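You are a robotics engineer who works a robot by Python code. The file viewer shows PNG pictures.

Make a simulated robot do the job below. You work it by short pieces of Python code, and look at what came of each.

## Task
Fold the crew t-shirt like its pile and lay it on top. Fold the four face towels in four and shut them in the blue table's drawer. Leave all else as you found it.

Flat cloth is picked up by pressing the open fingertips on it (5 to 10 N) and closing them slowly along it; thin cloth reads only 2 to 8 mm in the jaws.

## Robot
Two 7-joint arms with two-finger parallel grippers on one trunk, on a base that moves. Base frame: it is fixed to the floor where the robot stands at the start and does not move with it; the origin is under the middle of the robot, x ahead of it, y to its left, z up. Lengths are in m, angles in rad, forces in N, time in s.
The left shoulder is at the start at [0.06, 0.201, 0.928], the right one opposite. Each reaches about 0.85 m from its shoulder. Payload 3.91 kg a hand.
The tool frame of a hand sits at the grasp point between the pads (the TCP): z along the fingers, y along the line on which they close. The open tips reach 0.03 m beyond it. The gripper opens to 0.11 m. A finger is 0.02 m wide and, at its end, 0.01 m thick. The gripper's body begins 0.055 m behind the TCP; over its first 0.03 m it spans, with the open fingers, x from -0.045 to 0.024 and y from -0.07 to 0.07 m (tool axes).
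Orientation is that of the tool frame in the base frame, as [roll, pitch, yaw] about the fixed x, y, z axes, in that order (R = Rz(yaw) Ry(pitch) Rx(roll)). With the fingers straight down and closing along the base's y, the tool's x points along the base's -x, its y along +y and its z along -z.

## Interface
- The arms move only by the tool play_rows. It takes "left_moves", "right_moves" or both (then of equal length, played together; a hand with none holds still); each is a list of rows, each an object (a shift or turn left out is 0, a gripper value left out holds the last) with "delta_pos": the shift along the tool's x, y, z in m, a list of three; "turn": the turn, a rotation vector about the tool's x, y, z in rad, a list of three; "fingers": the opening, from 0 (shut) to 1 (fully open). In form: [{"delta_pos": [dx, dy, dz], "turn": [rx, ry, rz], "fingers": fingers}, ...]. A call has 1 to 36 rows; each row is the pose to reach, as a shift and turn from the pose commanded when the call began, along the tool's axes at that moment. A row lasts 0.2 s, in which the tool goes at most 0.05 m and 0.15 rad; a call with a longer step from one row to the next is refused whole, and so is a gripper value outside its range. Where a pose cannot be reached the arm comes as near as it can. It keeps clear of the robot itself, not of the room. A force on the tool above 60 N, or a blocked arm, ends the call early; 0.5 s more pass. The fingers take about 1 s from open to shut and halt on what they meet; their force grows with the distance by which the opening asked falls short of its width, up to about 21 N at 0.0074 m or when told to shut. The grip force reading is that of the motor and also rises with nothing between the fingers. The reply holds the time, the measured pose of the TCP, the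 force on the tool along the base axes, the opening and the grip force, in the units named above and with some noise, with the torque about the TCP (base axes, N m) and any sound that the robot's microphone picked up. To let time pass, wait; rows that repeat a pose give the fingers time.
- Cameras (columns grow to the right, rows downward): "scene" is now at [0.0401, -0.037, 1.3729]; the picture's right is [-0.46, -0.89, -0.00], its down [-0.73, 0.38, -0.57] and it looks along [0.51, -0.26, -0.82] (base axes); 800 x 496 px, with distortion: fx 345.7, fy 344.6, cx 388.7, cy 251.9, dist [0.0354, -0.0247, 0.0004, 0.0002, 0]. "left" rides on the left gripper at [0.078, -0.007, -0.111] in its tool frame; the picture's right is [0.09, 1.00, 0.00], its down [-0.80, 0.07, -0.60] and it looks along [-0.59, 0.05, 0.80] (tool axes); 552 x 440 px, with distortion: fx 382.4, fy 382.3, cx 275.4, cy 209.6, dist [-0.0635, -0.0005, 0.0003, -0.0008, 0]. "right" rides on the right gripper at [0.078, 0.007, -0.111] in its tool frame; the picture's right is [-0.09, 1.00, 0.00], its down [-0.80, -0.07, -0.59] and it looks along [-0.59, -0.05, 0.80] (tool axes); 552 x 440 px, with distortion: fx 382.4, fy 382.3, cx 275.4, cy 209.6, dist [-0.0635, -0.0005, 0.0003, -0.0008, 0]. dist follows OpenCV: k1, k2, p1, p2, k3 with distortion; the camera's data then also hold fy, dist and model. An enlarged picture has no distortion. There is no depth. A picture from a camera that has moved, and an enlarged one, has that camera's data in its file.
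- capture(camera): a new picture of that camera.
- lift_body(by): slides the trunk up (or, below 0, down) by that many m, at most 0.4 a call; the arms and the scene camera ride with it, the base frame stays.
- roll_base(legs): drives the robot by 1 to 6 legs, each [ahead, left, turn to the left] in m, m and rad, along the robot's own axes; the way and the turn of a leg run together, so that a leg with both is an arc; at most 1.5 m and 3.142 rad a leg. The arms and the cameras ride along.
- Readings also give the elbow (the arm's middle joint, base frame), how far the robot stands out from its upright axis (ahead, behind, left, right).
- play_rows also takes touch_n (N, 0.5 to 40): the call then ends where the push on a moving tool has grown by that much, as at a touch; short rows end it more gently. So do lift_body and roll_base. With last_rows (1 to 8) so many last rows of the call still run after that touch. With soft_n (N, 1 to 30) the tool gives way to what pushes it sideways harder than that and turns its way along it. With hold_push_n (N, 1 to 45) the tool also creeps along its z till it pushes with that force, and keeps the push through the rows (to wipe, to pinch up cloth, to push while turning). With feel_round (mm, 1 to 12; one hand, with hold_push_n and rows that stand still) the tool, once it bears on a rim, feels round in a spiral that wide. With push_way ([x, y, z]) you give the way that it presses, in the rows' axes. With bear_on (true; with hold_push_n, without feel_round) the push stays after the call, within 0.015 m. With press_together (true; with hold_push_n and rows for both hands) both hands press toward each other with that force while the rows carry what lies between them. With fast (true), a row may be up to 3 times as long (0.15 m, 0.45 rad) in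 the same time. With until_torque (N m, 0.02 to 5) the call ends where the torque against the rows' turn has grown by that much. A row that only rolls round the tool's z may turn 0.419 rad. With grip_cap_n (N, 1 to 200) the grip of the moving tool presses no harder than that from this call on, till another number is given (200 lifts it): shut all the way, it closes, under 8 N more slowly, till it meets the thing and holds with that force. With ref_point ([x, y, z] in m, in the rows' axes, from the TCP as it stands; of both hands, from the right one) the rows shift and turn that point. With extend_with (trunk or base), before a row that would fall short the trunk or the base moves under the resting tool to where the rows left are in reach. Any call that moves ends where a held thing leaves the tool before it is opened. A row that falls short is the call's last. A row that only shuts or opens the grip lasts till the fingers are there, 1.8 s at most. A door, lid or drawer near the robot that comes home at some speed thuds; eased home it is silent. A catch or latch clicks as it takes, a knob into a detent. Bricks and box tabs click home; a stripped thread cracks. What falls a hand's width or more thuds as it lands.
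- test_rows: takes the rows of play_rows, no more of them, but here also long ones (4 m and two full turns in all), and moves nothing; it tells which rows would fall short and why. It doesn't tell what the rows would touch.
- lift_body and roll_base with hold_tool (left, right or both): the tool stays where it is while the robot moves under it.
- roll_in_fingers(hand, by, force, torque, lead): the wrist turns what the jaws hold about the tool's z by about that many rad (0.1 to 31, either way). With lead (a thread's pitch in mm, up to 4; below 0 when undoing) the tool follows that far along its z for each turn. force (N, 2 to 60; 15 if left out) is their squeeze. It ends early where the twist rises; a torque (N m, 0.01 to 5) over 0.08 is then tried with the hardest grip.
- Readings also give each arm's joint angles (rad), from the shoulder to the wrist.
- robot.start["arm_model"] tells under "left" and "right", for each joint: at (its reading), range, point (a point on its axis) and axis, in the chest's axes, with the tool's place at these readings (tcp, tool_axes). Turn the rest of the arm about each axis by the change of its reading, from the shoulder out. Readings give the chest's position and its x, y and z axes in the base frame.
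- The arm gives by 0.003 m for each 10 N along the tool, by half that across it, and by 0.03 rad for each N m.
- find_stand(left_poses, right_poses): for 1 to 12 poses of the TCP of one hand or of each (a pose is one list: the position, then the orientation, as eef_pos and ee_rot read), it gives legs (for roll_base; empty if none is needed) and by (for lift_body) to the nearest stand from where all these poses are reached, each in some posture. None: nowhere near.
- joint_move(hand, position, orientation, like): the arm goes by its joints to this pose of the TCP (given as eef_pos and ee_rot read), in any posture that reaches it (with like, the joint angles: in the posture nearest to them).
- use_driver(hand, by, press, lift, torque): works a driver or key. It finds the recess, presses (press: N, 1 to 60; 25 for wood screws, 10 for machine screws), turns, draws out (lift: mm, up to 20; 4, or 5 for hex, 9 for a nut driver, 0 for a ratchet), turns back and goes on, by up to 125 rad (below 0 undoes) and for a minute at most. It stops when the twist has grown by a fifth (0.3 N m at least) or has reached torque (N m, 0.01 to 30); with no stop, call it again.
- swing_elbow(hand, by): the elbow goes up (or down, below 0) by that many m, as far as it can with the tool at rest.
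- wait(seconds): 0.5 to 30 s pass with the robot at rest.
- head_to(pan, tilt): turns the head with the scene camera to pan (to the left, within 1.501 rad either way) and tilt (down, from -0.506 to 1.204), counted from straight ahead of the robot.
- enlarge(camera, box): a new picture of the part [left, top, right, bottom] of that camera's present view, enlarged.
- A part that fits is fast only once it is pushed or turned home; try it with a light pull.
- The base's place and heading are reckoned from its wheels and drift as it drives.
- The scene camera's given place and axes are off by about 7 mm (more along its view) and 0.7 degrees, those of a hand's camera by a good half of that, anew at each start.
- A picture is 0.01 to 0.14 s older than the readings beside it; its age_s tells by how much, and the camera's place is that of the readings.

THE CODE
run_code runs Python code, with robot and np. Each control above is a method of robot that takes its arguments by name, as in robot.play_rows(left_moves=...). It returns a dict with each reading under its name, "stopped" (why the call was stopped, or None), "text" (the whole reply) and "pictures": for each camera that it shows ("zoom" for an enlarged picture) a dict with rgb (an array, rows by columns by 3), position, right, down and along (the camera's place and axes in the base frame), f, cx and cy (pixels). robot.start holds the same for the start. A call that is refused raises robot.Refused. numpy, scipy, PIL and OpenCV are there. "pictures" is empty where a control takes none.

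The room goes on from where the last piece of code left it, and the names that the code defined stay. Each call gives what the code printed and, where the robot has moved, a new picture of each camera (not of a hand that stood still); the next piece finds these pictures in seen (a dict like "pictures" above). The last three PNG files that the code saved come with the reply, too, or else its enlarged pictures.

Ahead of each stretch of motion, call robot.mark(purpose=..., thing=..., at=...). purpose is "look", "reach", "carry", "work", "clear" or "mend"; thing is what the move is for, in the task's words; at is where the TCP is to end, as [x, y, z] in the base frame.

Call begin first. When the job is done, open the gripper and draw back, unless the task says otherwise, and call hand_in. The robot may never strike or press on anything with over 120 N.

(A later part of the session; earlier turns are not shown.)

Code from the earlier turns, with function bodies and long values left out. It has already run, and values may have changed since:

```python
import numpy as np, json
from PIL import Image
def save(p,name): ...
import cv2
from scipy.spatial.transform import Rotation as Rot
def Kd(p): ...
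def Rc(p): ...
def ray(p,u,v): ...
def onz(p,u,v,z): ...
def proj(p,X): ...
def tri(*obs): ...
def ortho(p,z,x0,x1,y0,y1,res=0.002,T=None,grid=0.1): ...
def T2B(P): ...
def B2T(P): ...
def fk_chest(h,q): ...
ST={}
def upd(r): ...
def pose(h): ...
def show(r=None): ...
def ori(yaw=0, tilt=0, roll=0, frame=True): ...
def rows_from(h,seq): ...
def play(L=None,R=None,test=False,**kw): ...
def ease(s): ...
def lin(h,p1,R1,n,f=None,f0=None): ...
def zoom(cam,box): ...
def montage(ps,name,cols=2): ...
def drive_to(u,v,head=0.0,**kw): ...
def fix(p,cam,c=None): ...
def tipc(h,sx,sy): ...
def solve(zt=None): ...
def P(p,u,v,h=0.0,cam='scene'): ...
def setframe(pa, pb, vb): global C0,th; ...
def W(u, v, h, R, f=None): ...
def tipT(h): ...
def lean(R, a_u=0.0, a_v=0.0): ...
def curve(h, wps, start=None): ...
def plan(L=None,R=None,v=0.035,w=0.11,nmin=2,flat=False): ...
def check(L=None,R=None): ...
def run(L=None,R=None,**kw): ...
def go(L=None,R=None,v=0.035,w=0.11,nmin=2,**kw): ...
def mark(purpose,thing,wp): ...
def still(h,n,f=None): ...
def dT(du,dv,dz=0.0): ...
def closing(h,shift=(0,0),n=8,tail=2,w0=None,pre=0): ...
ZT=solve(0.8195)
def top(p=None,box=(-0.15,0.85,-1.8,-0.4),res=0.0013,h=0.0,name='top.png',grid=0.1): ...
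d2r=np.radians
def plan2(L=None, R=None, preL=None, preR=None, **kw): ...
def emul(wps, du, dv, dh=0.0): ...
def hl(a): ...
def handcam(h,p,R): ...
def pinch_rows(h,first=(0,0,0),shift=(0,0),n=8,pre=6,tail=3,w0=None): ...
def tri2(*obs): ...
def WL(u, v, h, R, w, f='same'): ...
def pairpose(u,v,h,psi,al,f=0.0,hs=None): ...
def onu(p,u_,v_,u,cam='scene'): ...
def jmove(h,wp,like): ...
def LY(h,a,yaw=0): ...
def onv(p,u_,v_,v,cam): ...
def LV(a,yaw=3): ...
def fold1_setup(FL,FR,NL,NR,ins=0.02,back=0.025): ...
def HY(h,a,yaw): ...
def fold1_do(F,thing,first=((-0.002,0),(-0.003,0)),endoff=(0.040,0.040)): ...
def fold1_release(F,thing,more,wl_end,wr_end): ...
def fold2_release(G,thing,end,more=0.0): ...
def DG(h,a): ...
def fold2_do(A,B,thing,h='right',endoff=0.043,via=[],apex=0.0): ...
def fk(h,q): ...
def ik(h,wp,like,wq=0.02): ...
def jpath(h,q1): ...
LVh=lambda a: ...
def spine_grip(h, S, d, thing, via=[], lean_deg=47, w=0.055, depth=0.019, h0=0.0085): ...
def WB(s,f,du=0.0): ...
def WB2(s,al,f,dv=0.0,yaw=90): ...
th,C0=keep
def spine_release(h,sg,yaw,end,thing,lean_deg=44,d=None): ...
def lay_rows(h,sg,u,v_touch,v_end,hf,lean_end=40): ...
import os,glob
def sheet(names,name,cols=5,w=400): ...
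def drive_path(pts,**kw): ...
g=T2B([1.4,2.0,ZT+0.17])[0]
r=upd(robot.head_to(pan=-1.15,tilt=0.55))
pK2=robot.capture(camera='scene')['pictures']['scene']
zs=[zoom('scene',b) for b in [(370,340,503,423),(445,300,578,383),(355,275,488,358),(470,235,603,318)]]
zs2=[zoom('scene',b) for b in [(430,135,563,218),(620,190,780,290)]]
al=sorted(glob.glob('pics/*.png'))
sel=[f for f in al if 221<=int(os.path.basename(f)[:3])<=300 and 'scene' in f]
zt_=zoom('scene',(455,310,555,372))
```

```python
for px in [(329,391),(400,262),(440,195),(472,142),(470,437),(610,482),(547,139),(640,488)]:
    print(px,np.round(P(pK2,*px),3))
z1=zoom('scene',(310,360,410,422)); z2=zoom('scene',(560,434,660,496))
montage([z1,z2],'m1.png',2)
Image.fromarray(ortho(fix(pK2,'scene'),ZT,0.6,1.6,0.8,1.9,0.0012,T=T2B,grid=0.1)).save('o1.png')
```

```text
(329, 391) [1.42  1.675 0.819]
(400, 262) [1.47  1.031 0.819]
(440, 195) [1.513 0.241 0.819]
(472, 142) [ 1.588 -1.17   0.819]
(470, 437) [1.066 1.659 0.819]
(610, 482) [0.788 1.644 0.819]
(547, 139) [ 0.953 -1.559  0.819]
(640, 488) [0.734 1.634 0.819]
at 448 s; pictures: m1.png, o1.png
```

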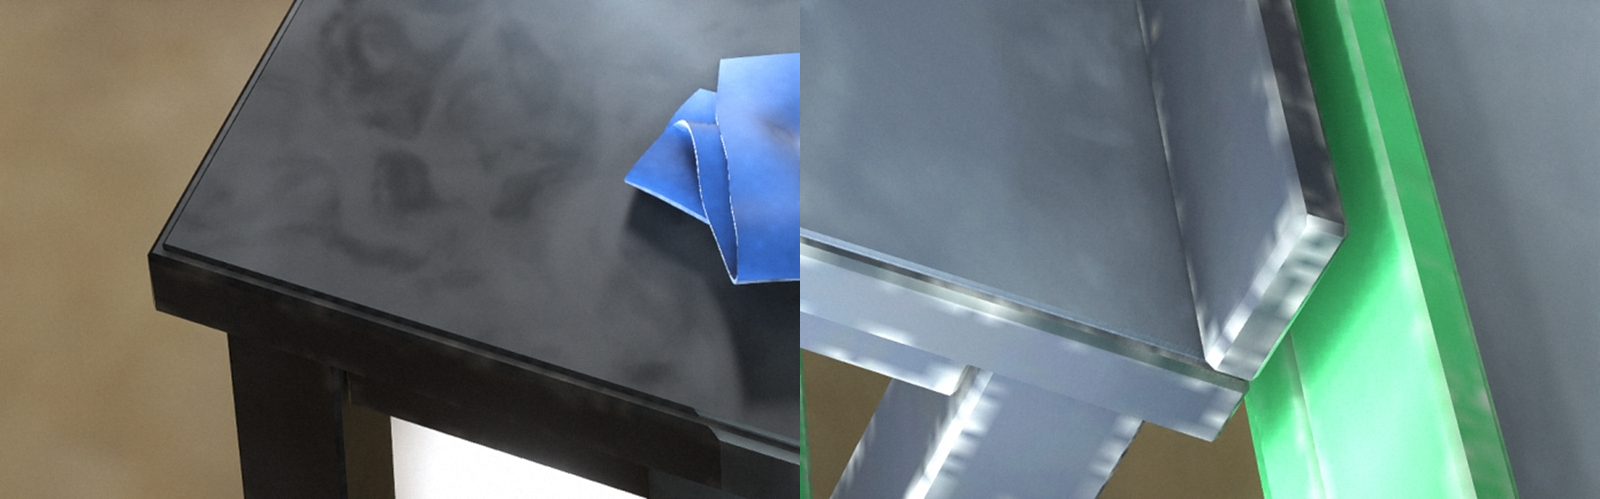

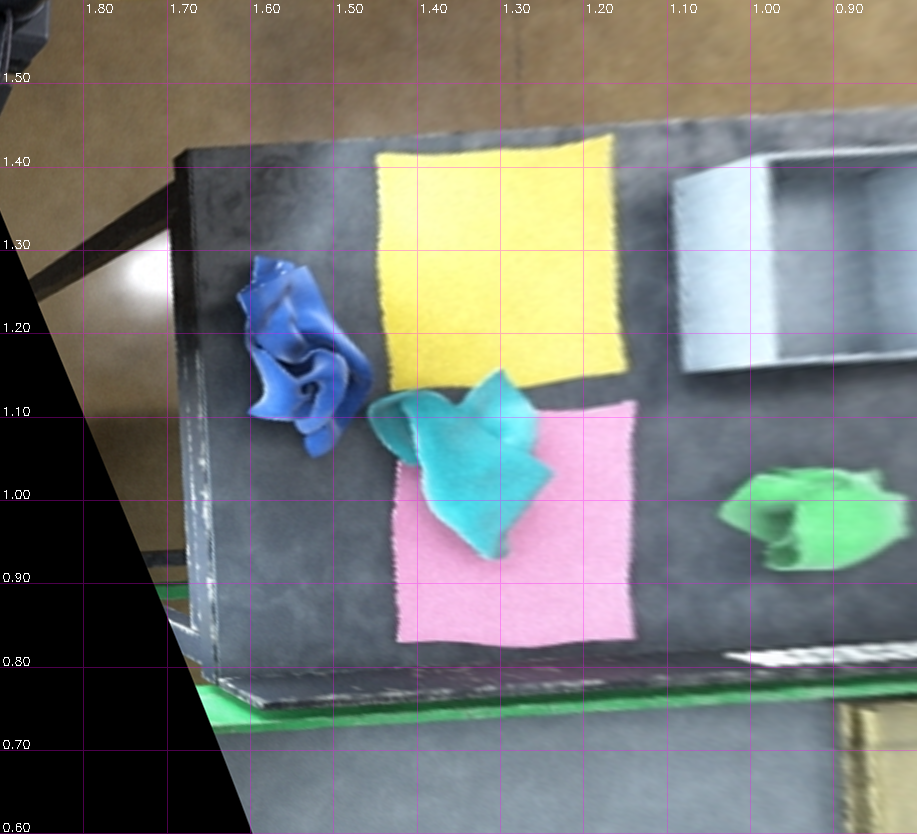

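```python
FR_blue=(th,np.array(C0).copy())
pa=T2B(P(pK2,329,391))[0]; pb=T2B(P(pK2,610,482))[0]
setframe(pa,pb,-float(np.linalg.norm((pa-pb)[:2]))); FR_black=(th,np.array(C0).copy()); print(th,C0); show()
zK2=zt_; pinkK2=[P(zs[1],235,0),P(zs[1],770,120)]
g=T2B([0.35,-0.3,ZT+0.05])[0]
robot.mark(purpose='reach',thing='teal face towel',at=[float(x) for x in g])
r=drive_path([(-0.30,-0.29,0)])
r=upd(robot.head_to(pan=0.0,tilt=0.95)); show(r)
pK3=top(box=(-0.2,0.7,-0.85,0.1),res=0.001)
```

```text
-1.1850804976876856 [1.1328981  2.04976283]
t 448.3 stopped None base [0.5907, 2.475, 0.305] T [-0.598 -0.342] chest z 1.0974
  left tipT [-0.9547  0.0724  0.9582] F [-0.4, -0.1, -0.2] w 0.0447 g 0.0 q [-0.11  0.21 -0.66  2.02 -0.12  0.62 -0.48]
  right tipT [-0.348   0.0056  0.9597] F [-0.4, 0.1, 0.1] w 0.0445 g 0.1 q [-1.    0.8  -1.49  2.1  -2.37 -1.02  2.28]
legs [[0.28, -0.18, -1.49]]
t 454.0 stopped None base [0.756, 2.2225, -1.196] T [-0.302 -0.284] chest z 1.0974
  left tipT [0.0804 0.0991 0.9582] F [-0.3, 0.1, -0.1] w 0.0447 g 0.0 q [-0.11  0.21 -0.66  2.02 -0.12  0.62 -0.48]
  right tipT [ 0.0613 -0.511   0.9597] F [-0.1, 0.4, 0.2] w 0.0445 g 0.0 q [-1.    0.8  -1.49  2.1  -2.37 -1.02  2.28]
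at 454 s; pictures: scene, right, left, top.png
```

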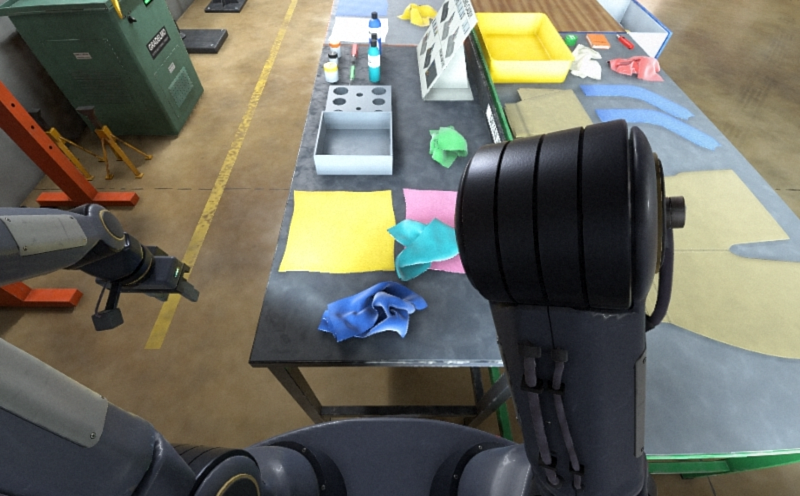

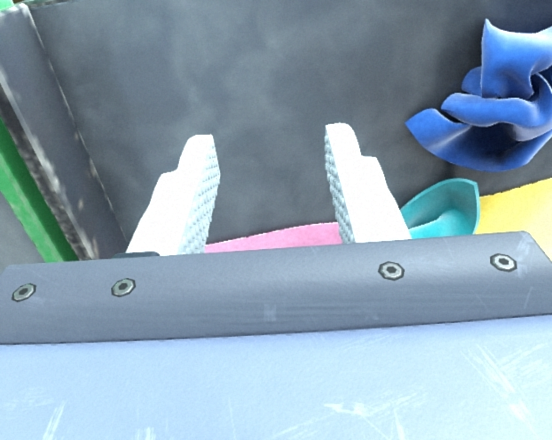

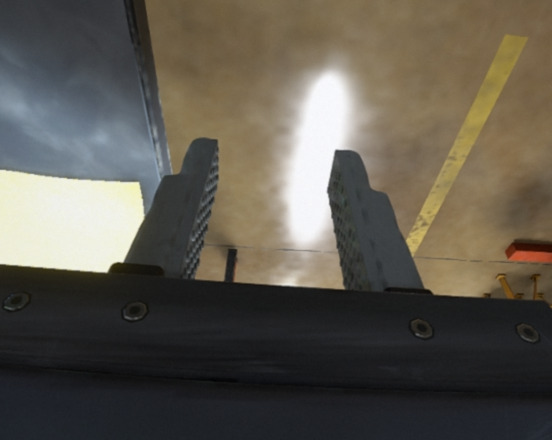

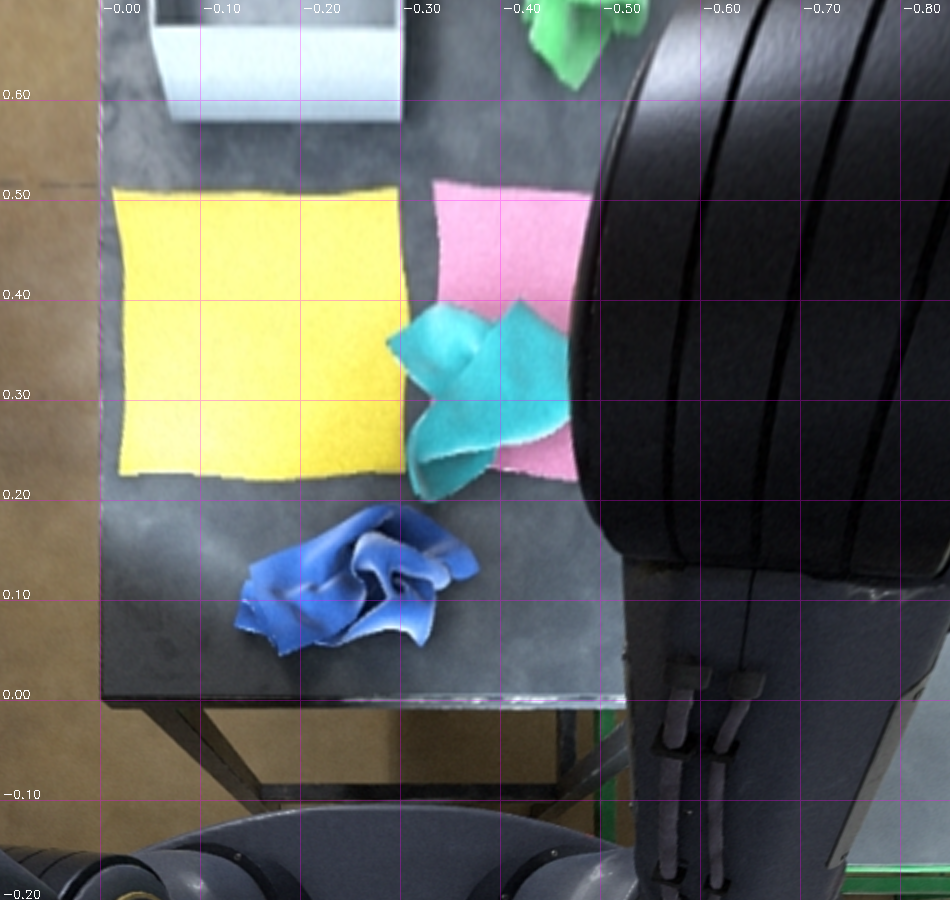

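```python
zK3=zoom('scene',(365,205,498,288)); Image.fromarray(zK3['rgb']).save('z.png')
zr=zoom('right',(370,140,552,260)); Image.fromarray(zr['rgb']).save('a.png')
import json
fs=sorted(glob.glob('pics/*zoom.json'))[-22:]
for f in fs:
    j=json.load(open(f)); print(os.path.basename(f),{k:(np.round(v,2).tolist() if not isinstance(v,str) else v) for k,v in j.items() if k in('position','f','along')})
```

```text
432_zoom.json {'position': [-0.47, -0.73, 1.6], 'along': [0.51, -0.81, -0.3], 'f': 1727.4}
436_zoom.json {'position': [-0.51, -0.55, 1.59], 'along': [0.12, 0.91, -0.41], 'f': 2081.8}
437_zoom.json {'position': [-0.51, -0.55, 1.59], 'along': [0.12, 0.91, -0.41], 'f': 2086.1}
442_zoom.json {'position': [-0.72, 0.54, 1.6], 'along': [-0.93, -0.1, -0.34], 'f': 1727.4}
443_zoom.json {'position': [-0.72, 0.54, 1.6], 'along': [-0.93, -0.1, -0.34], 'f': 2081.8}
444_zoom.json {'position': [-0.72, 0.54, 1.6], 'along': [-0.93, -0.1, -0.34], 'f': 2037.6}
445_zoom.json {'position': [-0.72, 0.54, 1.6], 'along': [-0.93, -0.1, -0.34], 'f': 2079.6}
449_zoom.json {'position': [-0.54, 0.59, 1.58], 'along': [0.77, 0.37, -0.52], 'f': 2077.4}
450_zoom.json {'position': [-0.54, 0.59, 1.58], 'along': [0.77, 0.37, -0.52], 'f': 2075.3}
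451_zoom.json {'position': [-0.54, 0.59, 1.58], 'along': [0.77, 0.37, -0.52], 'f': 2086.1}
452_zoom.json {'position': [-0.54, 0.59, 1.58], 'along': [0.77, 0.37, -0.52], 'f': 2075.3}
460_zoom.json {'position': [0.63, 2.4, 1.58], 'along': [0.56, -0.64, -0.52], 'f': 2090.5}
461_zoom.json {'position': [0.63, 2.4, 1.58], 'along': [0.56, -0.64, -0.52], 'f': 2079.6}
462_zoom.json {'position': [0.63, 2.4, 1.58], 'along': [0.56, -0.64, -0.52], 'f': 2081.8}
463_zoom.json {'position': [0.63, 2.4, 1.58], 'along': [0.56, -0.64, -0.52], 'f': 2079.6}
464_zoom.json {'position': [0.63, 2.4, 1.58], 'along': [0.56, -0.64, -0.52], 'f': 2077.4}
465_zoom.json {'position': [0.63, 2.4, 1.58], 'along': [0.56, -0.64, -0.52], 'f': 1720.6}
466_zoom.json {'position': [0.63, 2.4, 1.58], 'along': [0.56, -0.64, -0.52], 'f': 2782.4}
467_zoom.json {'position': [0.63, 2.4, 1.58], 'along': [0.56, -0.64, -0.52], 'f': 2777.7}
468_zoom.json {'position': [0.63, 2.4, 1.58], 'along': [0.56, -0.64, -0.52], 'f': 2777.7}
473_zoom.json {'position': [0.77, 2.18, 1.54], 'along': [0.21, -0.54, -0.81], 'f': 2075.3}
474_zoom.json {'position': [0.64, 1.87, 1.1], 'along': [0.29, -0.52, -0.8], 'f': 1092.3}
at 454 s; pictures: z.png, a.png
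```

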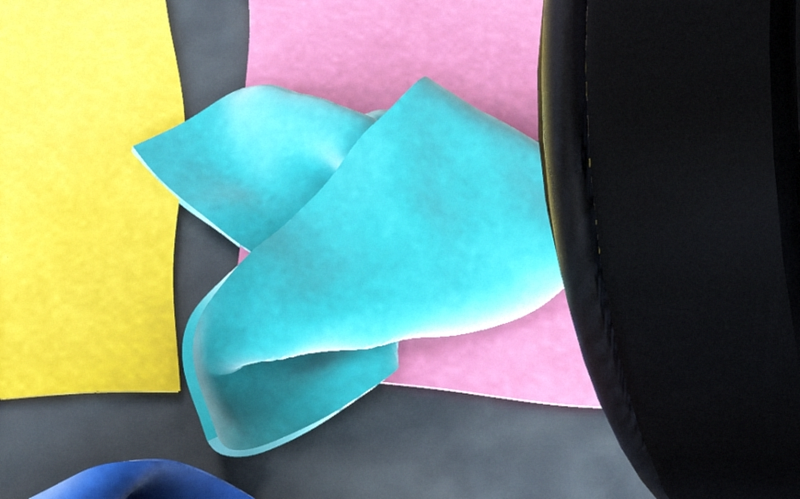

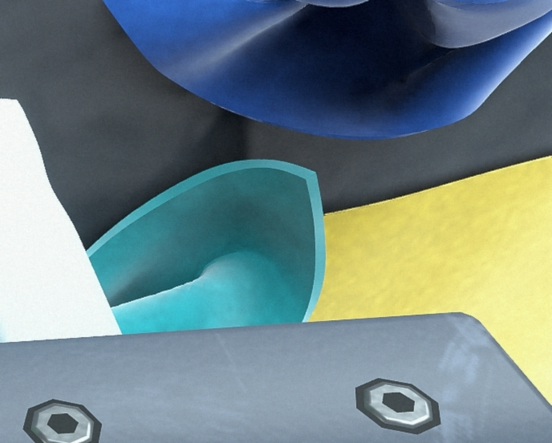

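```python
print('yellow corner',P(zK3,179,391,h=0.003),P(zK2,64,373,h=0.003),P(zr,327,214,h=0.003,cam='right'))
dd=T2B(P(zK3,179,391,h=0.003))[0]-T2B(P(zK2,64,373,h=0.003))[0]
zK2c=dict(zK2); zK2c['position']=np.array(zK2['position'])+dd
print('a',tri2((zK3,'scene',133,149),(zK2c,'scene',64,118)))
print('b',tri2((zK3,'scene',423,77),(zK2c,'scene',413,99)))
print('e',tri2((zK3,'scene',207,441),(zr,'right',317,172)),tri2((zK3,'scene',207,441),(zK2c,'scene',85,413)))
print('c',tri2((zK3,'scene',397,370),(zK2c,'scene',331,410)))
print('blue tip',tri2((pK3,'scene',427,305),(seen['right'],'right',406,122)))
# earlier view from the green table's front, anchored on the yellow cloth
def loadpic(n):
    j=json.load(open('pics/%s.json'%n)); j['rgb']=np.array(Image.open('pics/%s.png'%n).convert('RGB')); return j
z449=loadpic('449_zoom')
q=[P(z449,*x,h=0.003) for x in[(385,164),(655,172),(621,280),(624,297)]]
w=[P(pK3,*x,h=0.003) for x in[(279,270),(294,190),(391,190),(403,189)]]
print(np.round(q,3),np.round(w,3))
```

```text
yellow corner [ 0.22630978 -0.30515575  0.8220783 ] [ 0.22679216 -0.30272595  0.8220783 ] [ 0.22715117 -0.28660624  0.8220783 ]
a (array([ 0.3486, -0.2856,  0.0107]), [0.0007, 0.0007])
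b (array([ 0.3472, -0.4081,  0.0593]), [0.0009, 0.0009])
e (array([ 0.1877, -0.3153,  0.0275]), [0.0006, 0.0006]) (array([ 0.1863, -0.3153,  0.0289]), [0.0002, 0.0002])
c (array([ 0.2284, -0.3938,  0.0153]), [0.0005, 0.0005])
blue tip (array([ 0.1298, -0.3784,  0.0027]), [0.0004, 0.0004])
[[ 0.248 -0.048  0.822]
 [ 0.529 -0.048  0.822]
 [ 0.524 -0.33   0.822]
 [ 0.531 -0.368  0.822]] [[ 0.227 -0.022  0.822]
 [ 0.508 -0.014  0.822]
 [ 0.508 -0.298  0.822]
 [ 0.512 -0.334  0.822]]
at 454 s; pictures: none, as the robot has not moved
```

```python
off=np.mean(np.array(q)[:,:2]-np.array(w)[:,:2],0); print(off)
im=cv2.resize(np.ascontiguousarray(z449['rgb'][215:385,250:500]),None,fx=4,fy=4,interpolation=cv2.INTER_CUBIC)
for n,X in dict(a=(0.3486,-0.2856,0.0107),b=(0.3472,-0.4081,0.0593),e=(0.187,-0.3153,0.028),c=(0.2284,-0.3938,0.0153)).items():
    uv=proj(fix(z449,'scene'),T2B([X[0]+off[0],X[1]+off[1],ZT+X[2]]))[0]; pt=(int((uv[0]-250)*4),int((uv[1]-215)*4))
    cv2.circle(im,pt,5,(255,0,0),2); cv2.putText(im,n,(pt[0]+6,pt[1]),0,0.8,(255,0,0),2)
Image.fromarray(im).save('a.png')
```

```text
[ 0.01948631 -0.03164943]
at 454 s; pictures: a.png
```

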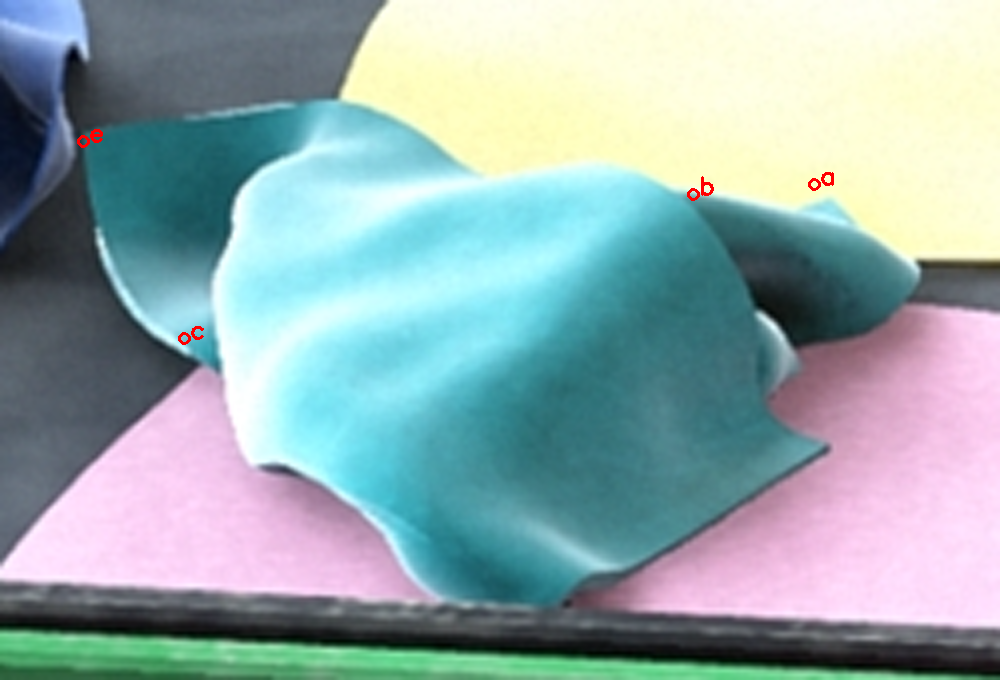

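```python
def match(pa_,ca,pt,pb_,cb,poly):
    poly=np.array(poly,float); best=None
    for i in range(len(poly)-1):
        for s in np.linspace(0,1,30):
            x=poly[i]+(poly[i+1]-poly[i])*s; X,e=tri2((pa_,ca,*pt),(pb_,cb,*x))
            if best is None or e[0]<best[1][0]: best=(X,e)
    return best
top_poly=[(207,441),(192,405),(183,360),(187,322),(205,293),(237,265)]
for pt in[(322,205),(325,245),(320,290),(312,320)]: print('top',match(zr,'right',pt,zK3,'scene',top_poly))
low_poly=[(207,441),(220,455),(250,456),(300,436),(350,405),(397,370)]
for pt in[(285,162),(250,160),(200,173),(140,210)]: print('low',match(zr,'right',pt,zK3,'scene',low_poly))
Rg=LV(-20,0)
print(np.round((Rot.from_euler('z',-th)*pose('left')[1]).as_matrix(),2))
wp=[W(0.15,-0.12,0.135,LV(-26,0),0.04),W(0.207,-0.287,0.085,Rg,0.038)]
a,b=plan(wp,None,v=0.03); t=check(a,b)
a2,_=plan2([W(0.207,-0.315,0.016,Rg,0.038)],None,a,None); t2=check(a2,None)
```

```text
top (array([ 0.202 , -0.3102,  0.0274]), [0.0, 0.0])
top (array([ 0.2168, -0.3073,  0.0299]), [0.0, 0.0])
top (array([ 0.2331, -0.3074,  0.0332]), [0.0001, 0.0001])
top (array([ 0.242 , -0.3106,  0.0369]), [0.0001, 0.0001])
low (array([ 0.1911, -0.318 ,  0.016 ]), [0.0, 0.0])
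low (array([ 0.1988, -0.3197,  0.0012]), [0.0, 0.0])
low (array([ 0.1969, -0.3401,  0.0055]), [0.0001, 0.0001])
low (array([ 0.2071, -0.3599,  0.0061]), [0.0, 0.0])
[[-0.98  0.02  0.18]
 [ 0.02  1.   -0.  ]
 [-0.18 -0.   -0.98]]
TEST 15 every row is in reach
TEST 19 every row is in reach
at 454 s; pictures: scene
```

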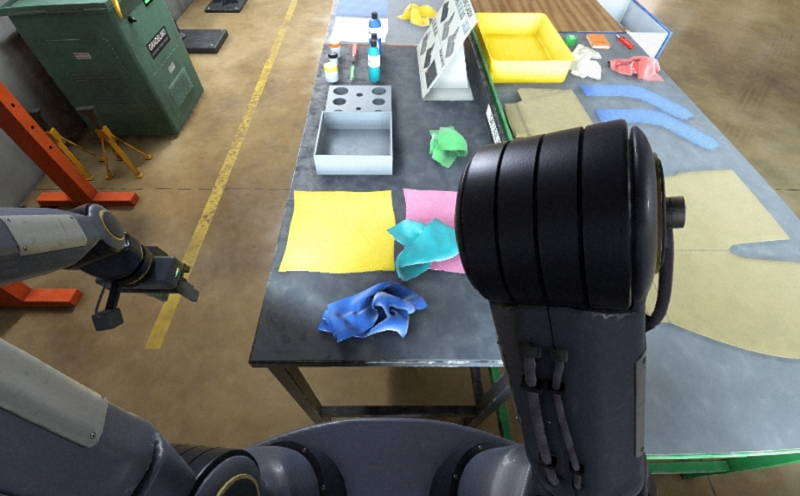

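```python
Rg=LV(-13,11)
wp=[W(0.165,-0.13,0.135,lean(LV(-8,6),d2r(4)),0.04),W(0.210,-0.301,0.07,Rg,0.036)]
mark('reach','teal face towel',W(0.212,-0.313,0.011,Rg))
a,b=plan(wp,None,v=0.03); t=check(a,b)
if 'every row' in t['text']: r=run(a,b)
zl=zoom('left',(150,40,400,240)); 
def draw(pic,cam,pts,name):
    im=np.ascontiguousarray(pic['rgb'].copy())
    for X in pts:
        uv=proj(fix(pic,cam),T2B([X[0],X[1],ZT+X[2]]))[0]; cv2.circle(im,(int(uv[0]),int(uv[1])),4,(255,0,0),1)
    Image.fromarray(im).save(name)
draw(zl,'left',[(0.187,-0.3153,0.028),(0.202,-0.3102,0.0274),(0.2168,-0.3073,0.03),(0.233,-0.3074,0.033)],'a.png')
```

```text
TEST 16 every row is in reach
t 457.5 stopped None base [0.756, 2.2225, -1.196] T [-0.302 -0.284] chest z 1.0974
  left tipT [ 0.2101 -0.3024  0.8891] F [-0.2, 0.3, -0.1] w 0.0357 g 0.1 q [-0.58  0.95 -0.36  1.53  0.24  0.7   0.38]
  right tipT [ 0.0613 -0.5119  0.9595] F [-0.1, 0.6, 0.0] w 0.0445 g 0.1 q [-1.    0.8  -1.49  2.1  -2.37 -1.02  2.28]
  | left joints allow a turn about the tool's z of: [4.189, -3.142]
at 458 s; pictures: scene, left, a.png
```

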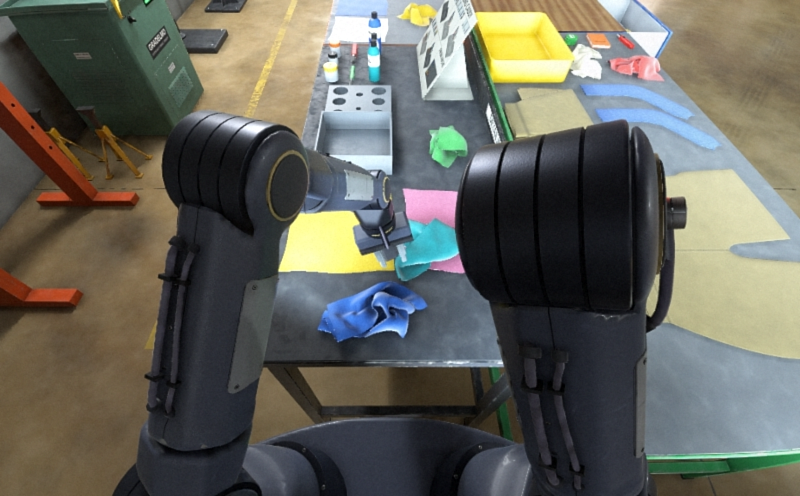

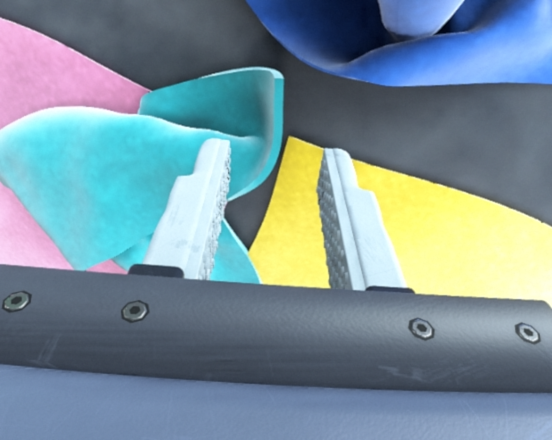

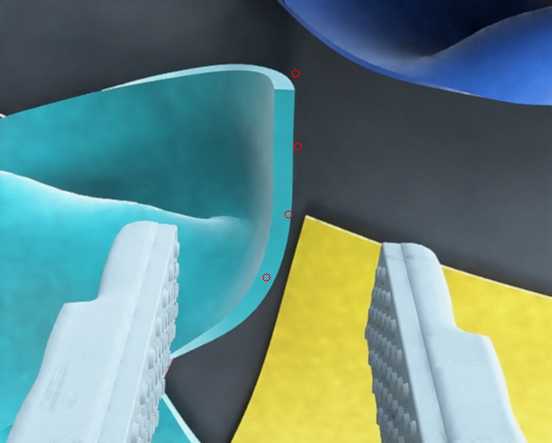

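```python
a,_=plan([W(0.209,-0.309,0.035,Rg,0.034),W(0.209,-0.3135,0.0115,Rg,0.032)],None,v=0.016)
r=run(a,None)
if abs(ST['left_force'][2])<6:
    r=run([W(0.209,-0.3135,0.0115,Rg,f) for f in(0.024,0.016,0.008,0,0,0,0)],None)
```

```text
t 459.0 stopped None base [0.756, 2.2225, -1.196] T [-0.302 -0.284] chest z 1.0973
  left tipT [ 0.2091 -0.3132  0.8302] F [-0.1, 0.1, -0.1] w 0.0328 g 0.0 q [-0.54  1.08 -0.32  1.52  0.26  0.59  0.36]
  right tipT [ 0.0613 -0.5119  0.9595] F [0.1, 0.5, 0.1] w 0.0445 g 0.0 q [-1.    0.8  -1.49  2.1  -2.37 -1.02  2.28]
  | left joints allow a turn about the tool's z of: [4.189, -3.142]
t 460.8 stopped None base [0.756, 2.2225, -1.196] T [-0.302 -0.284] chest z 1.0973
  left tipT [ 0.2088 -0.3132  0.831 ] F [-0.5, -0.1, 0.6] w 0.0034 g 17.6 q [-0.54  1.08 -0.31  1.52  0.25  0.58  0.35]
  right tipT [ 0.0613 -0.5119  0.9595] F [0.0, 0.6, 0.1] w 0.0445 g 0.1 q [-1.    0.8  -1.49  2.1  -2.37 -1.02  2.28]
  | left joints allow a turn about the tool's z of: [4.189, -3.142]
at 461 s; pictures: scene, left
```

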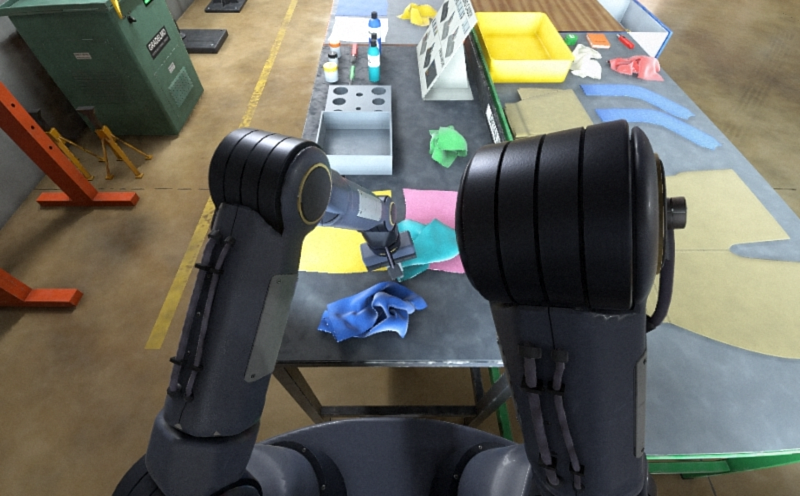

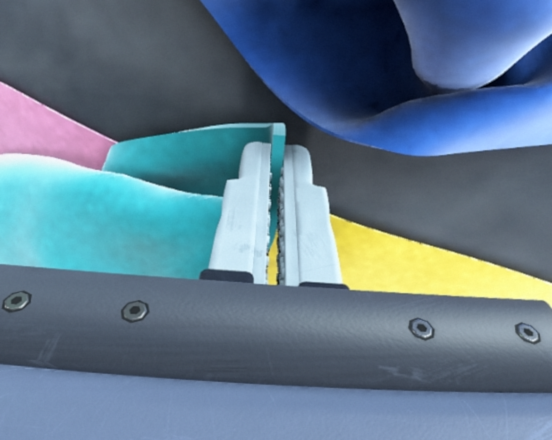

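```python
wp=[W(0.222,-0.325,0.07,lean(LV(-13,9),d2r(3)),0),W(0.265,-0.365,0.19,lean(LV(-15,5),d2r(17)),0),W(0.27,-0.365,0.34,lean(LV(-16,0),d2r(32)),0),W(0.235,-0.30,0.46,lean(LV(-12,0),d2r(42)),0),W(0.19,-0.20,0.49,lean(LV(-5,0),d2r(45)),0)]
mark('carry','teal face towel',wp[-1])
a,b=plan(wp,None,v=0.024); t=check(a,b)
if 'every row' in t['text']: r=run(a,b)
```

```text
TEST 26 every row is in reach
t 466.5 stopped None base [0.756, 2.2225, -1.196] T [-0.302 -0.284] chest z 1.0973
  left tipT [ 0.1903 -0.1986  1.3081] F [-0.8, -0.7, -1.6] w 0.0032 g 21.0 q [-1.36  0.11 -0.76  1.53 -0.6   1.03  0.64]
  right tipT [ 0.0614 -0.5113  0.9596] F [0.3, 0.6, 0.1] w 0.0445 g 0.0 q [-1.    0.8  -1.49  2.1  -2.37 -1.02  2.28]
  | left joints allow a turn about the tool's z of: [3.665, -3.142]
at 467 s; pictures: scene, left
```

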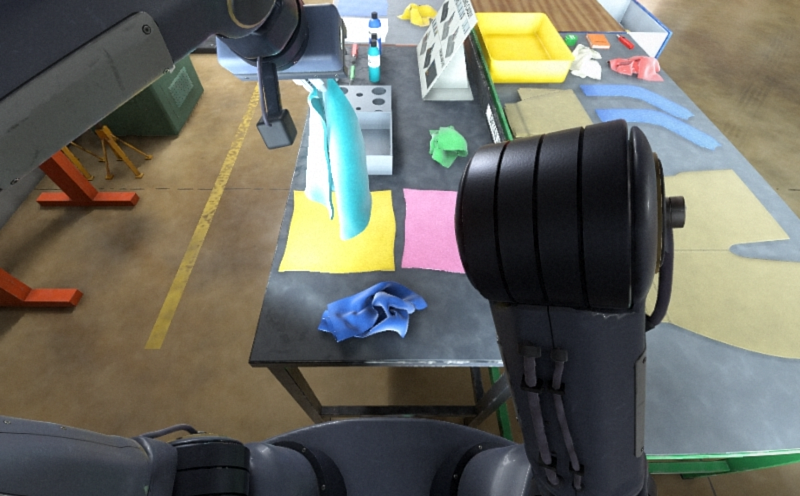

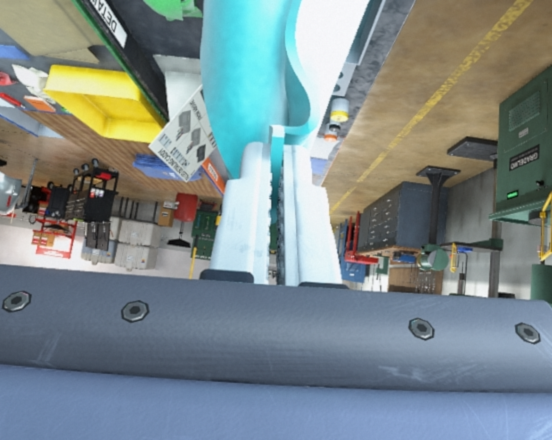

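```python
Cb=T2B([1.62,-1.41,0])[0][:2]; th=FR_black[0]+np.pi/2; C0=Cb; show()
g=T2B([0.2,-0.95,ZT+0.49])[0]
robot.mark(purpose='carry',thing='teal face towel',at=[float(x) for x in g])
r=drive_path([(1.08,2.28,-90),(-0.32,2.31,-90),(-0.85,1.75,-90),(-0.88,-0.45,-90),(-0.55,-1.04,0)]); show(r)
pN=top(box=(-0.4,0.85,-1.85,-0.05),res=0.0016)
```

```text
t 466.5 stopped None base [0.756, 2.2225, -1.196] T [1.126 1.922] chest z 1.0973
  left tipT [1.2114 1.4297 1.3081] F [-0.8, -0.7, -1.6] w 0.0032 g 21.0 q [-1.36  0.11 -0.76  1.53 -0.6   1.03  0.64]
  right tipT [0.8987 1.5586 0.9596] F [0.3, 0.6, 0.1] w 0.0445 g 0.0 q [-1.    0.8  -1.49  2.1  -2.37 -1.02  2.28]
legs [[-0.358, -0.048, 0.011], [-0.03, -1.4, 0.0], [0.56, -0.53, 0.0], [1.1, -0.015, 0.0], [1.1, -0.015, 0.0], [0.723, -0.204, 1.571]]
t 493.8 stopped None base [0.4079, -1.0817, 0.47] T [-0.44  -1.009] chest z 1.0973
  left tipT [ 0.0396 -0.8749  1.3094] F [0.4, -0.4, -1.5] w 0.0032 g 21.0 q [-1.36  0.11 -0.75  1.53 -0.6   1.04  0.64]
  right tipT [-0.0594 -1.1976  0.9599] F [-0.8, 0.2, 0.2] w 0.0445 g 0.0 q [-1.    0.8  -1.49  2.1  -2.37 -1.02  2.28]
  | cut short: leg 6
at 494 s; pictures: scene, right, left, top.png
```

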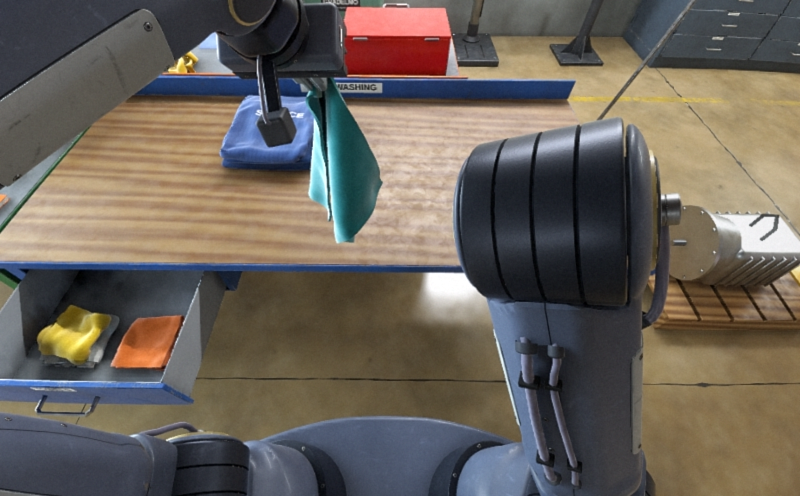

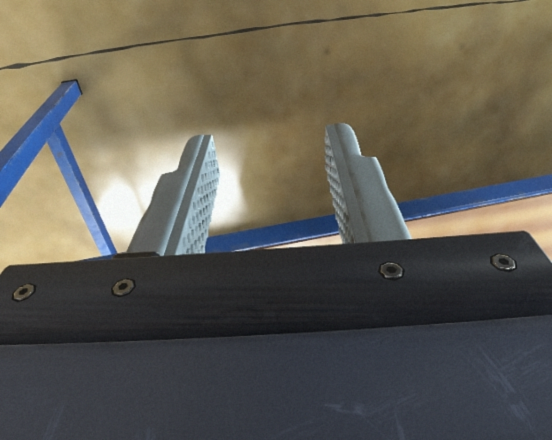

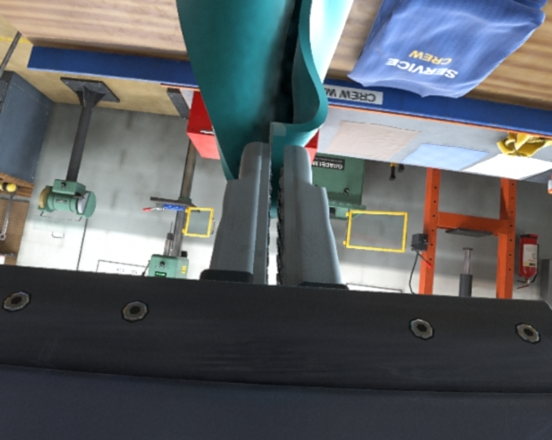

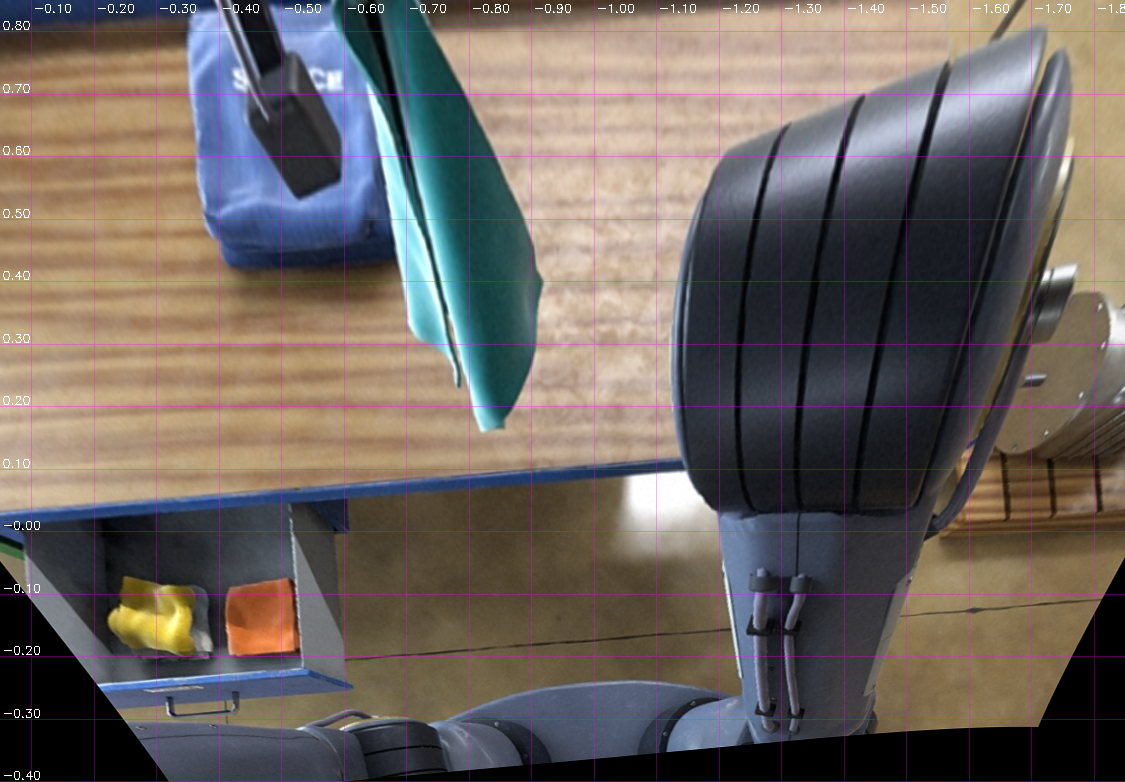

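```python
za=zoom('scene',(0,215,133,298)); zb_=zoom('scene',(325,215,458,298)); zc_=zoom('scene',(20,285,200,397)); zd_=zoom('scene',(230,70,510,245))
montage([za,zb_,zc_,zd_],'m1.png',2)
```

```text
at 498 s; pictures: m1.png
```

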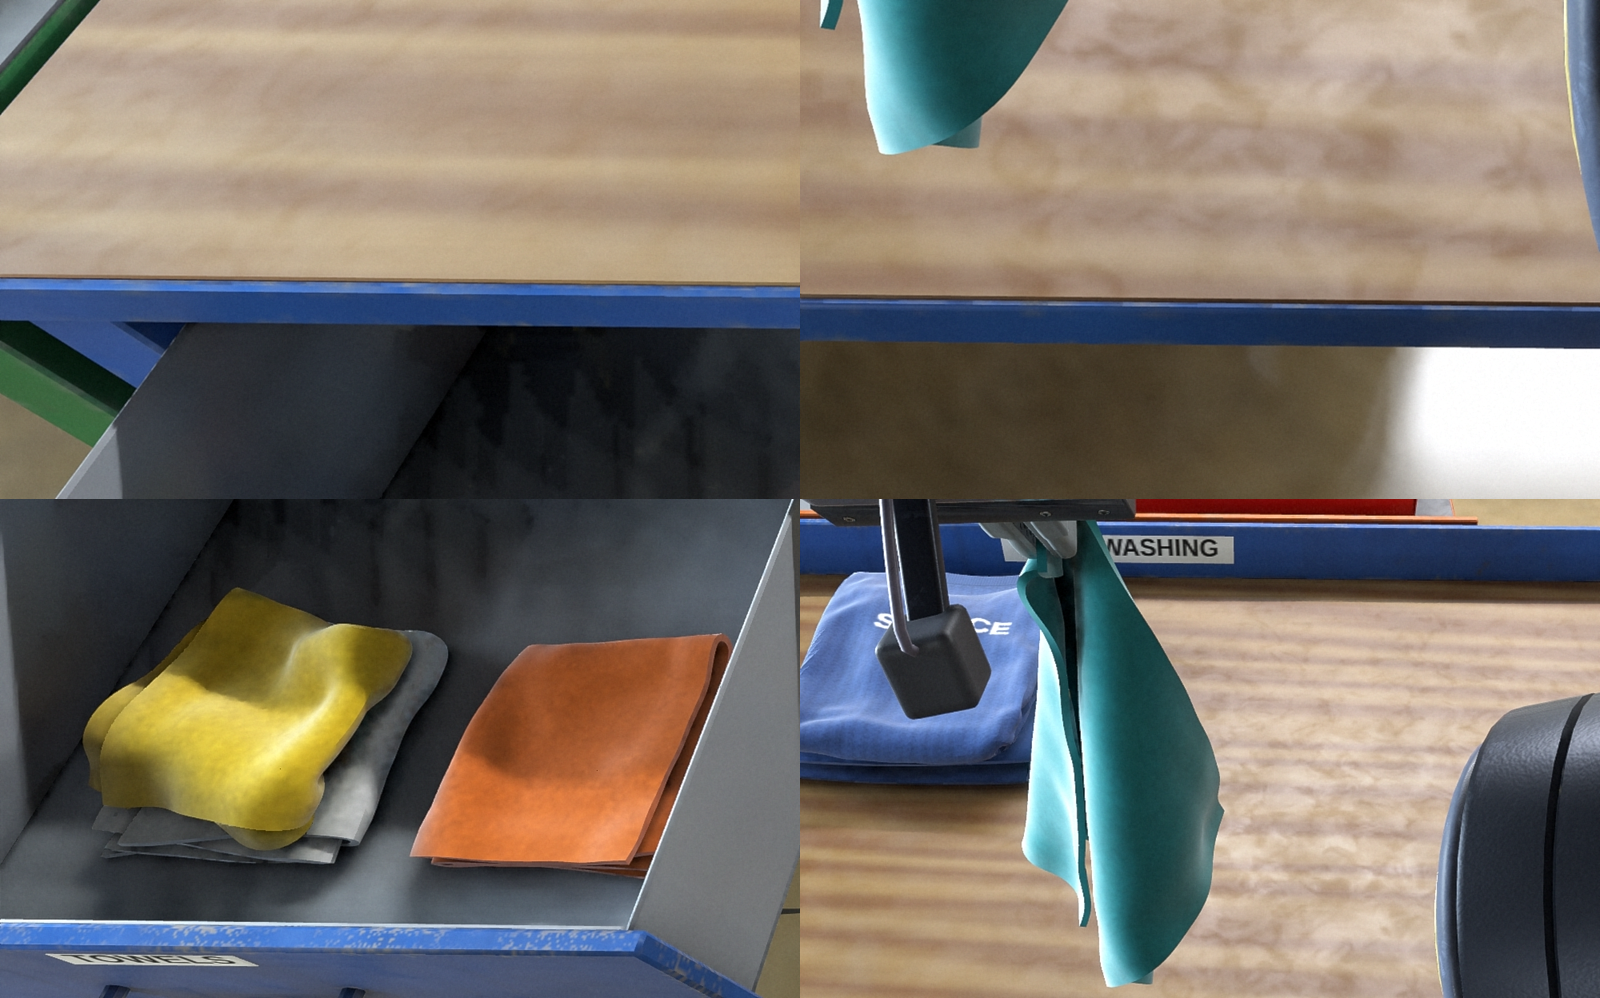

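```python
pa=T2B(P(za,400,284))[0]; pb=T2B(P(zb_,400,304))[0]; pl=T2B(P(za,50,60))[0]
setframe(pa,pb,0.0); vl=B2T(pl)[0][1]; setframe(pa,pb,-vl-0.004); print(th,C0); show()
print('drawer corner',P(zc_,640,432,h=-0.035),'backboard end',P(pN,568,101),'pile',P(pN,222,165),P(pN,310,169))
pl_=robot.capture(camera='left')['pictures']['left']; Image.fromarray(pl_['rgb']).save('a.png')
```

```text
0.4640331176863079 [0.42813788 0.08997269]
t 493.8 stopped None base [0.4079, -1.0817, 0.47] T [-0.542 -1.039] chest z 1.0973
  left tipT [-0.054  -0.9429  1.3094] F [0.4, -0.4, -1.5] w 0.0032 g 21.0 q [-1.36  0.11 -0.75  1.53 -0.6   1.04  0.64]
  right tipT [-0.178  -1.2568  0.9599] F [-0.8, 0.2, 0.2] w 0.0445 g 0.0 q [-1.    0.8  -1.49  2.1  -2.37 -1.02  2.28]
drawer corner [-0.27780345 -0.56828495  0.7840783 ] backboard end [ 0.7500358  -1.69247282  0.8190783 ] pile [ 0.37206027 -0.51036935  0.8190783 ] [ 0.35868955 -0.78568586  0.8190783 ]
at 499 s; pictures: a.png
```

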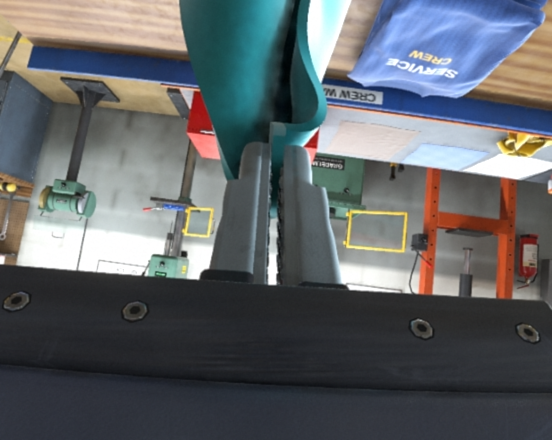

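```python
def RS(av,yaw=0,au=0): return Rot.from_euler('z',d2r(yaw))*lean(lean(ori(d2r(90)),0,d2r(av)),d2r(au))
def LS(av,yaw=0,au=0): return Rot.from_euler('z',d2r(yaw))*lean(lean(ori(d2r(-90)),0,d2r(av)),d2r(au))
du=-0.542+0.28; dv=-1.039+1.12
for av,yaw in[(75,0),(65,-15),(60,0),(45,0),(0,0)]:
    wp=W(0.19+du,-1.22+dv,0.19,RS(av,yaw))
    for like in([-0.5,1.2,0.1,1.1,-0.5,1.0,0.7],ST['right_joint angles'],[0.3,0.8,-0.3,1.5,-1.2,1.2,1.5]):
        q,e=ik('right',wp,np.array(like)); print(av,yaw,np.round(q,2),round(e,4))
for av,au,hh in[(0,0,0.43),(15,20,0.43),(20,30,0.43),(0,30,0.43)]:
    wp=W(0.22+du,-1.0+dv,hh,LS(av,0,au))
    for like in([0.1,0.8,0.3,1.3,-0.5,1.1,-1.6],ST['left_joint angles']):
        q,e=ik('left',wp,np.array(like)); print('L',av,au,np.round(q,2),round(e,4))
```

```text
75 0 [ 0.2   0.73 -0.15  1.69 -2.12 -1.36  0.67] 0.0006
75 0 [-0.23  0.9  -0.8   1.69 -1.8  -1.72  0.52] 0.0006
75 0 [-0.33  1.12 -1.09  1.9   1.55  2.01  3.  ] 0.9799
65 -15 [ 0.12  0.54 -0.19  1.93 -2.   -1.04  0.7 ] 0.0006
65 -15 [-0.44  0.78 -0.97  1.93 -1.68 -1.47  0.57] 0.0007
65 -15 [ 0.42  0.54  0.18  1.93 -2.16 -0.89  0.79] 0.0005
60 0 [-0.01  0.63 -0.32  1.72 -2.22 -1.24  0.8 ] 0.0006
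60 0 [-0.38  0.8  -0.88  1.72 -1.94 -1.52  0.64] 0.0006
60 0 [-0.5   1.19 -1.35  1.95  1.57  2.    3.  ] 1.0856
45 0 [ 0.91  1.01  1.35  1.73 -0.64  1.05 -1.05] 0.0007
45 0 [-0.55  0.72 -0.93  1.73 -2.11 -1.32  0.82] 0.0005
45 0 [-0.    0.53 -0.13  1.73 -2.55 -1.03  1.11] 0.0006
0 0 [-0.03  0.6   0.42  1.63 -0.6   1.18 -0.87] 0.0005
0 0 [-1.03  0.86 -1.11  1.63 -2.7  -1.12  1.46] 0.0002
0 0 [ 0.23  0.72  0.84  1.63 -0.85  1.33 -0.69] 0.0006
L 0 0 [-0.32  0.59  0.29  0.84 -0.48  1.9  -1.12] 0.0004
L 0 0 [-0.59  0.59 -0.31  0.84 -0.17  1.85 -1.29] 0.0009
L 15 20 [-0.44  0.43  0.28  1.2  -0.81  1.64 -0.89] 0.0003
L 15 20 [-0.94  0.46 -0.49  1.2  -0.49  1.5  -1.07] 0.0007
L 20 30 [-0.47  0.38  0.31  1.36 -0.97  1.55 -0.72] 0.0003
L 20 30 [-1.08  0.42 -0.56  1.36 -0.66  1.37 -0.89] 0.0005
L 0 30 [-0.23  0.23  0.41  1.44 -0.68  1.28 -0.92] 0.0003
L 0 30 [-1.    0.25 -0.56  1.44 -0.42  1.17 -1.09] 0.0007
at 499 s; pictures: none, as the robot has not moved
```

```python
wpR=W(0.16+du,-1.30+dv,0.19,RS(70,-8))
q1,e=ik('right',wpR,np.array([0.35,0.7,0.1,1.7,0.9,1.2,-2.4])); print(np.round(q1,2),e)
jpath('right',q1)
q0=np.array(ST['right_joint angles'])
for s in np.linspace(0,1,7):
    p_,R_,pts=fk('right',q0+(q1-q0)*s); print(np.round(B2T(pts[[3,5]])-[0,0,ZT],2).tolist())
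```

```text
[ 0.51  0.57  0.    1.81  0.86  1.28 -2.45] 4.405144841186966e-05
0.0 tip [-0.179 -1.256  0.142] cam [-0.269 -1.28   0.28 ]
0.17 tip [-0.059 -1.285  0.123] cam [-0.195 -1.329  0.207]
0.33 tip [-0.016 -1.37   0.106] cam [-0.163 -1.391  0.181]
0.5 tip [-0.063 -1.432  0.064] cam [-0.185 -1.433  0.177]
0.67 tip [-0.138 -1.397  0.026] cam [-0.206 -1.442  0.171]
0.83 tip [-0.156 -1.289  0.058] cam [-0.193 -1.425  0.146]
1.0 tip [-0.102 -1.219  0.19 ] cam [-0.125 -1.38   0.153]
[[-0.35, -1.13, 0.57], [-0.18, -1.3, 0.37]]
[[-0.31, -1.17, 0.56], [-0.16, -1.32, 0.33]]
[[-0.29, -1.22, 0.55], [-0.15, -1.34, 0.3]]
[[-0.28, -1.28, 0.54], [-0.14, -1.36, 0.27]]
[[-0.28, -1.33, 0.53], [-0.13, -1.38, 0.26]]
[[-0.3, -1.38, 0.52], [-0.13, -1.41, 0.26]]
[[-0.32, -1.42, 0.52], [-0.13, -1.44, 0.27]]
at 499 s; pictures: none, as the robot has not moved
```

```python
mark('reach','teal face towel',wpR)
try:
    r=jmove('right',wpR,[float(x) for x in q1])
    wp=[W(-0.055,-0.94,0.465,lean(lean(ori(d2r(-45)),0,d2r(6)),d2r(35)),0),W(-0.06,-0.94,0.44,LS(12,0,22),0)]
    a,b=plan(wp,None,v=0.02,w=0.085); t=check(a,b)
    if 'every row' in t['text']: r=run(a+[a[-1]]*2,b)
except robot.Refused as e: print('refused',e)
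```

```text
t 505.4 stopped None base [0.4079, -1.0817, 0.47] T [-0.542 -1.039] chest z 1.0975
  left tipT [-0.0528 -0.9437  1.3088] F [0.9, -0.6, -1.5] w 0.0032 g 20.9 q [-1.36  0.11 -0.76  1.53 -0.6   1.03  0.64]
  right tipT [-0.102  -1.2192  1.0089] F [0.1, 0.6, -0.3] w 0.0445 g 0.0 q [ 0.53  0.56  0.04  1.81  0.85  1.26 -2.44]
TEST 21 every row is in reach
t 510.8 stopped None base [0.4079, -1.0817, 0.47] T [-0.542 -1.039] chest z 1.0975
  left tipT [-0.0603 -0.9394  1.2595] F [0.5, -0.4, -0.6] w 0.0 g 17.0 q [-1.04  0.4  -0.52  1.26 -0.48  1.48 -1.02]
  right tipT [-0.102  -1.2192  1.0091] F [0.2, 0.5, -0.2] w 0.0445 g 0.1 q [ 0.53  0.56  0.04  1.81  0.85  1.26 -2.44]
  | left joints allow a turn about the tool's z of: [2.094, -5.061]
at 511 s; pictures: scene, right, left
```

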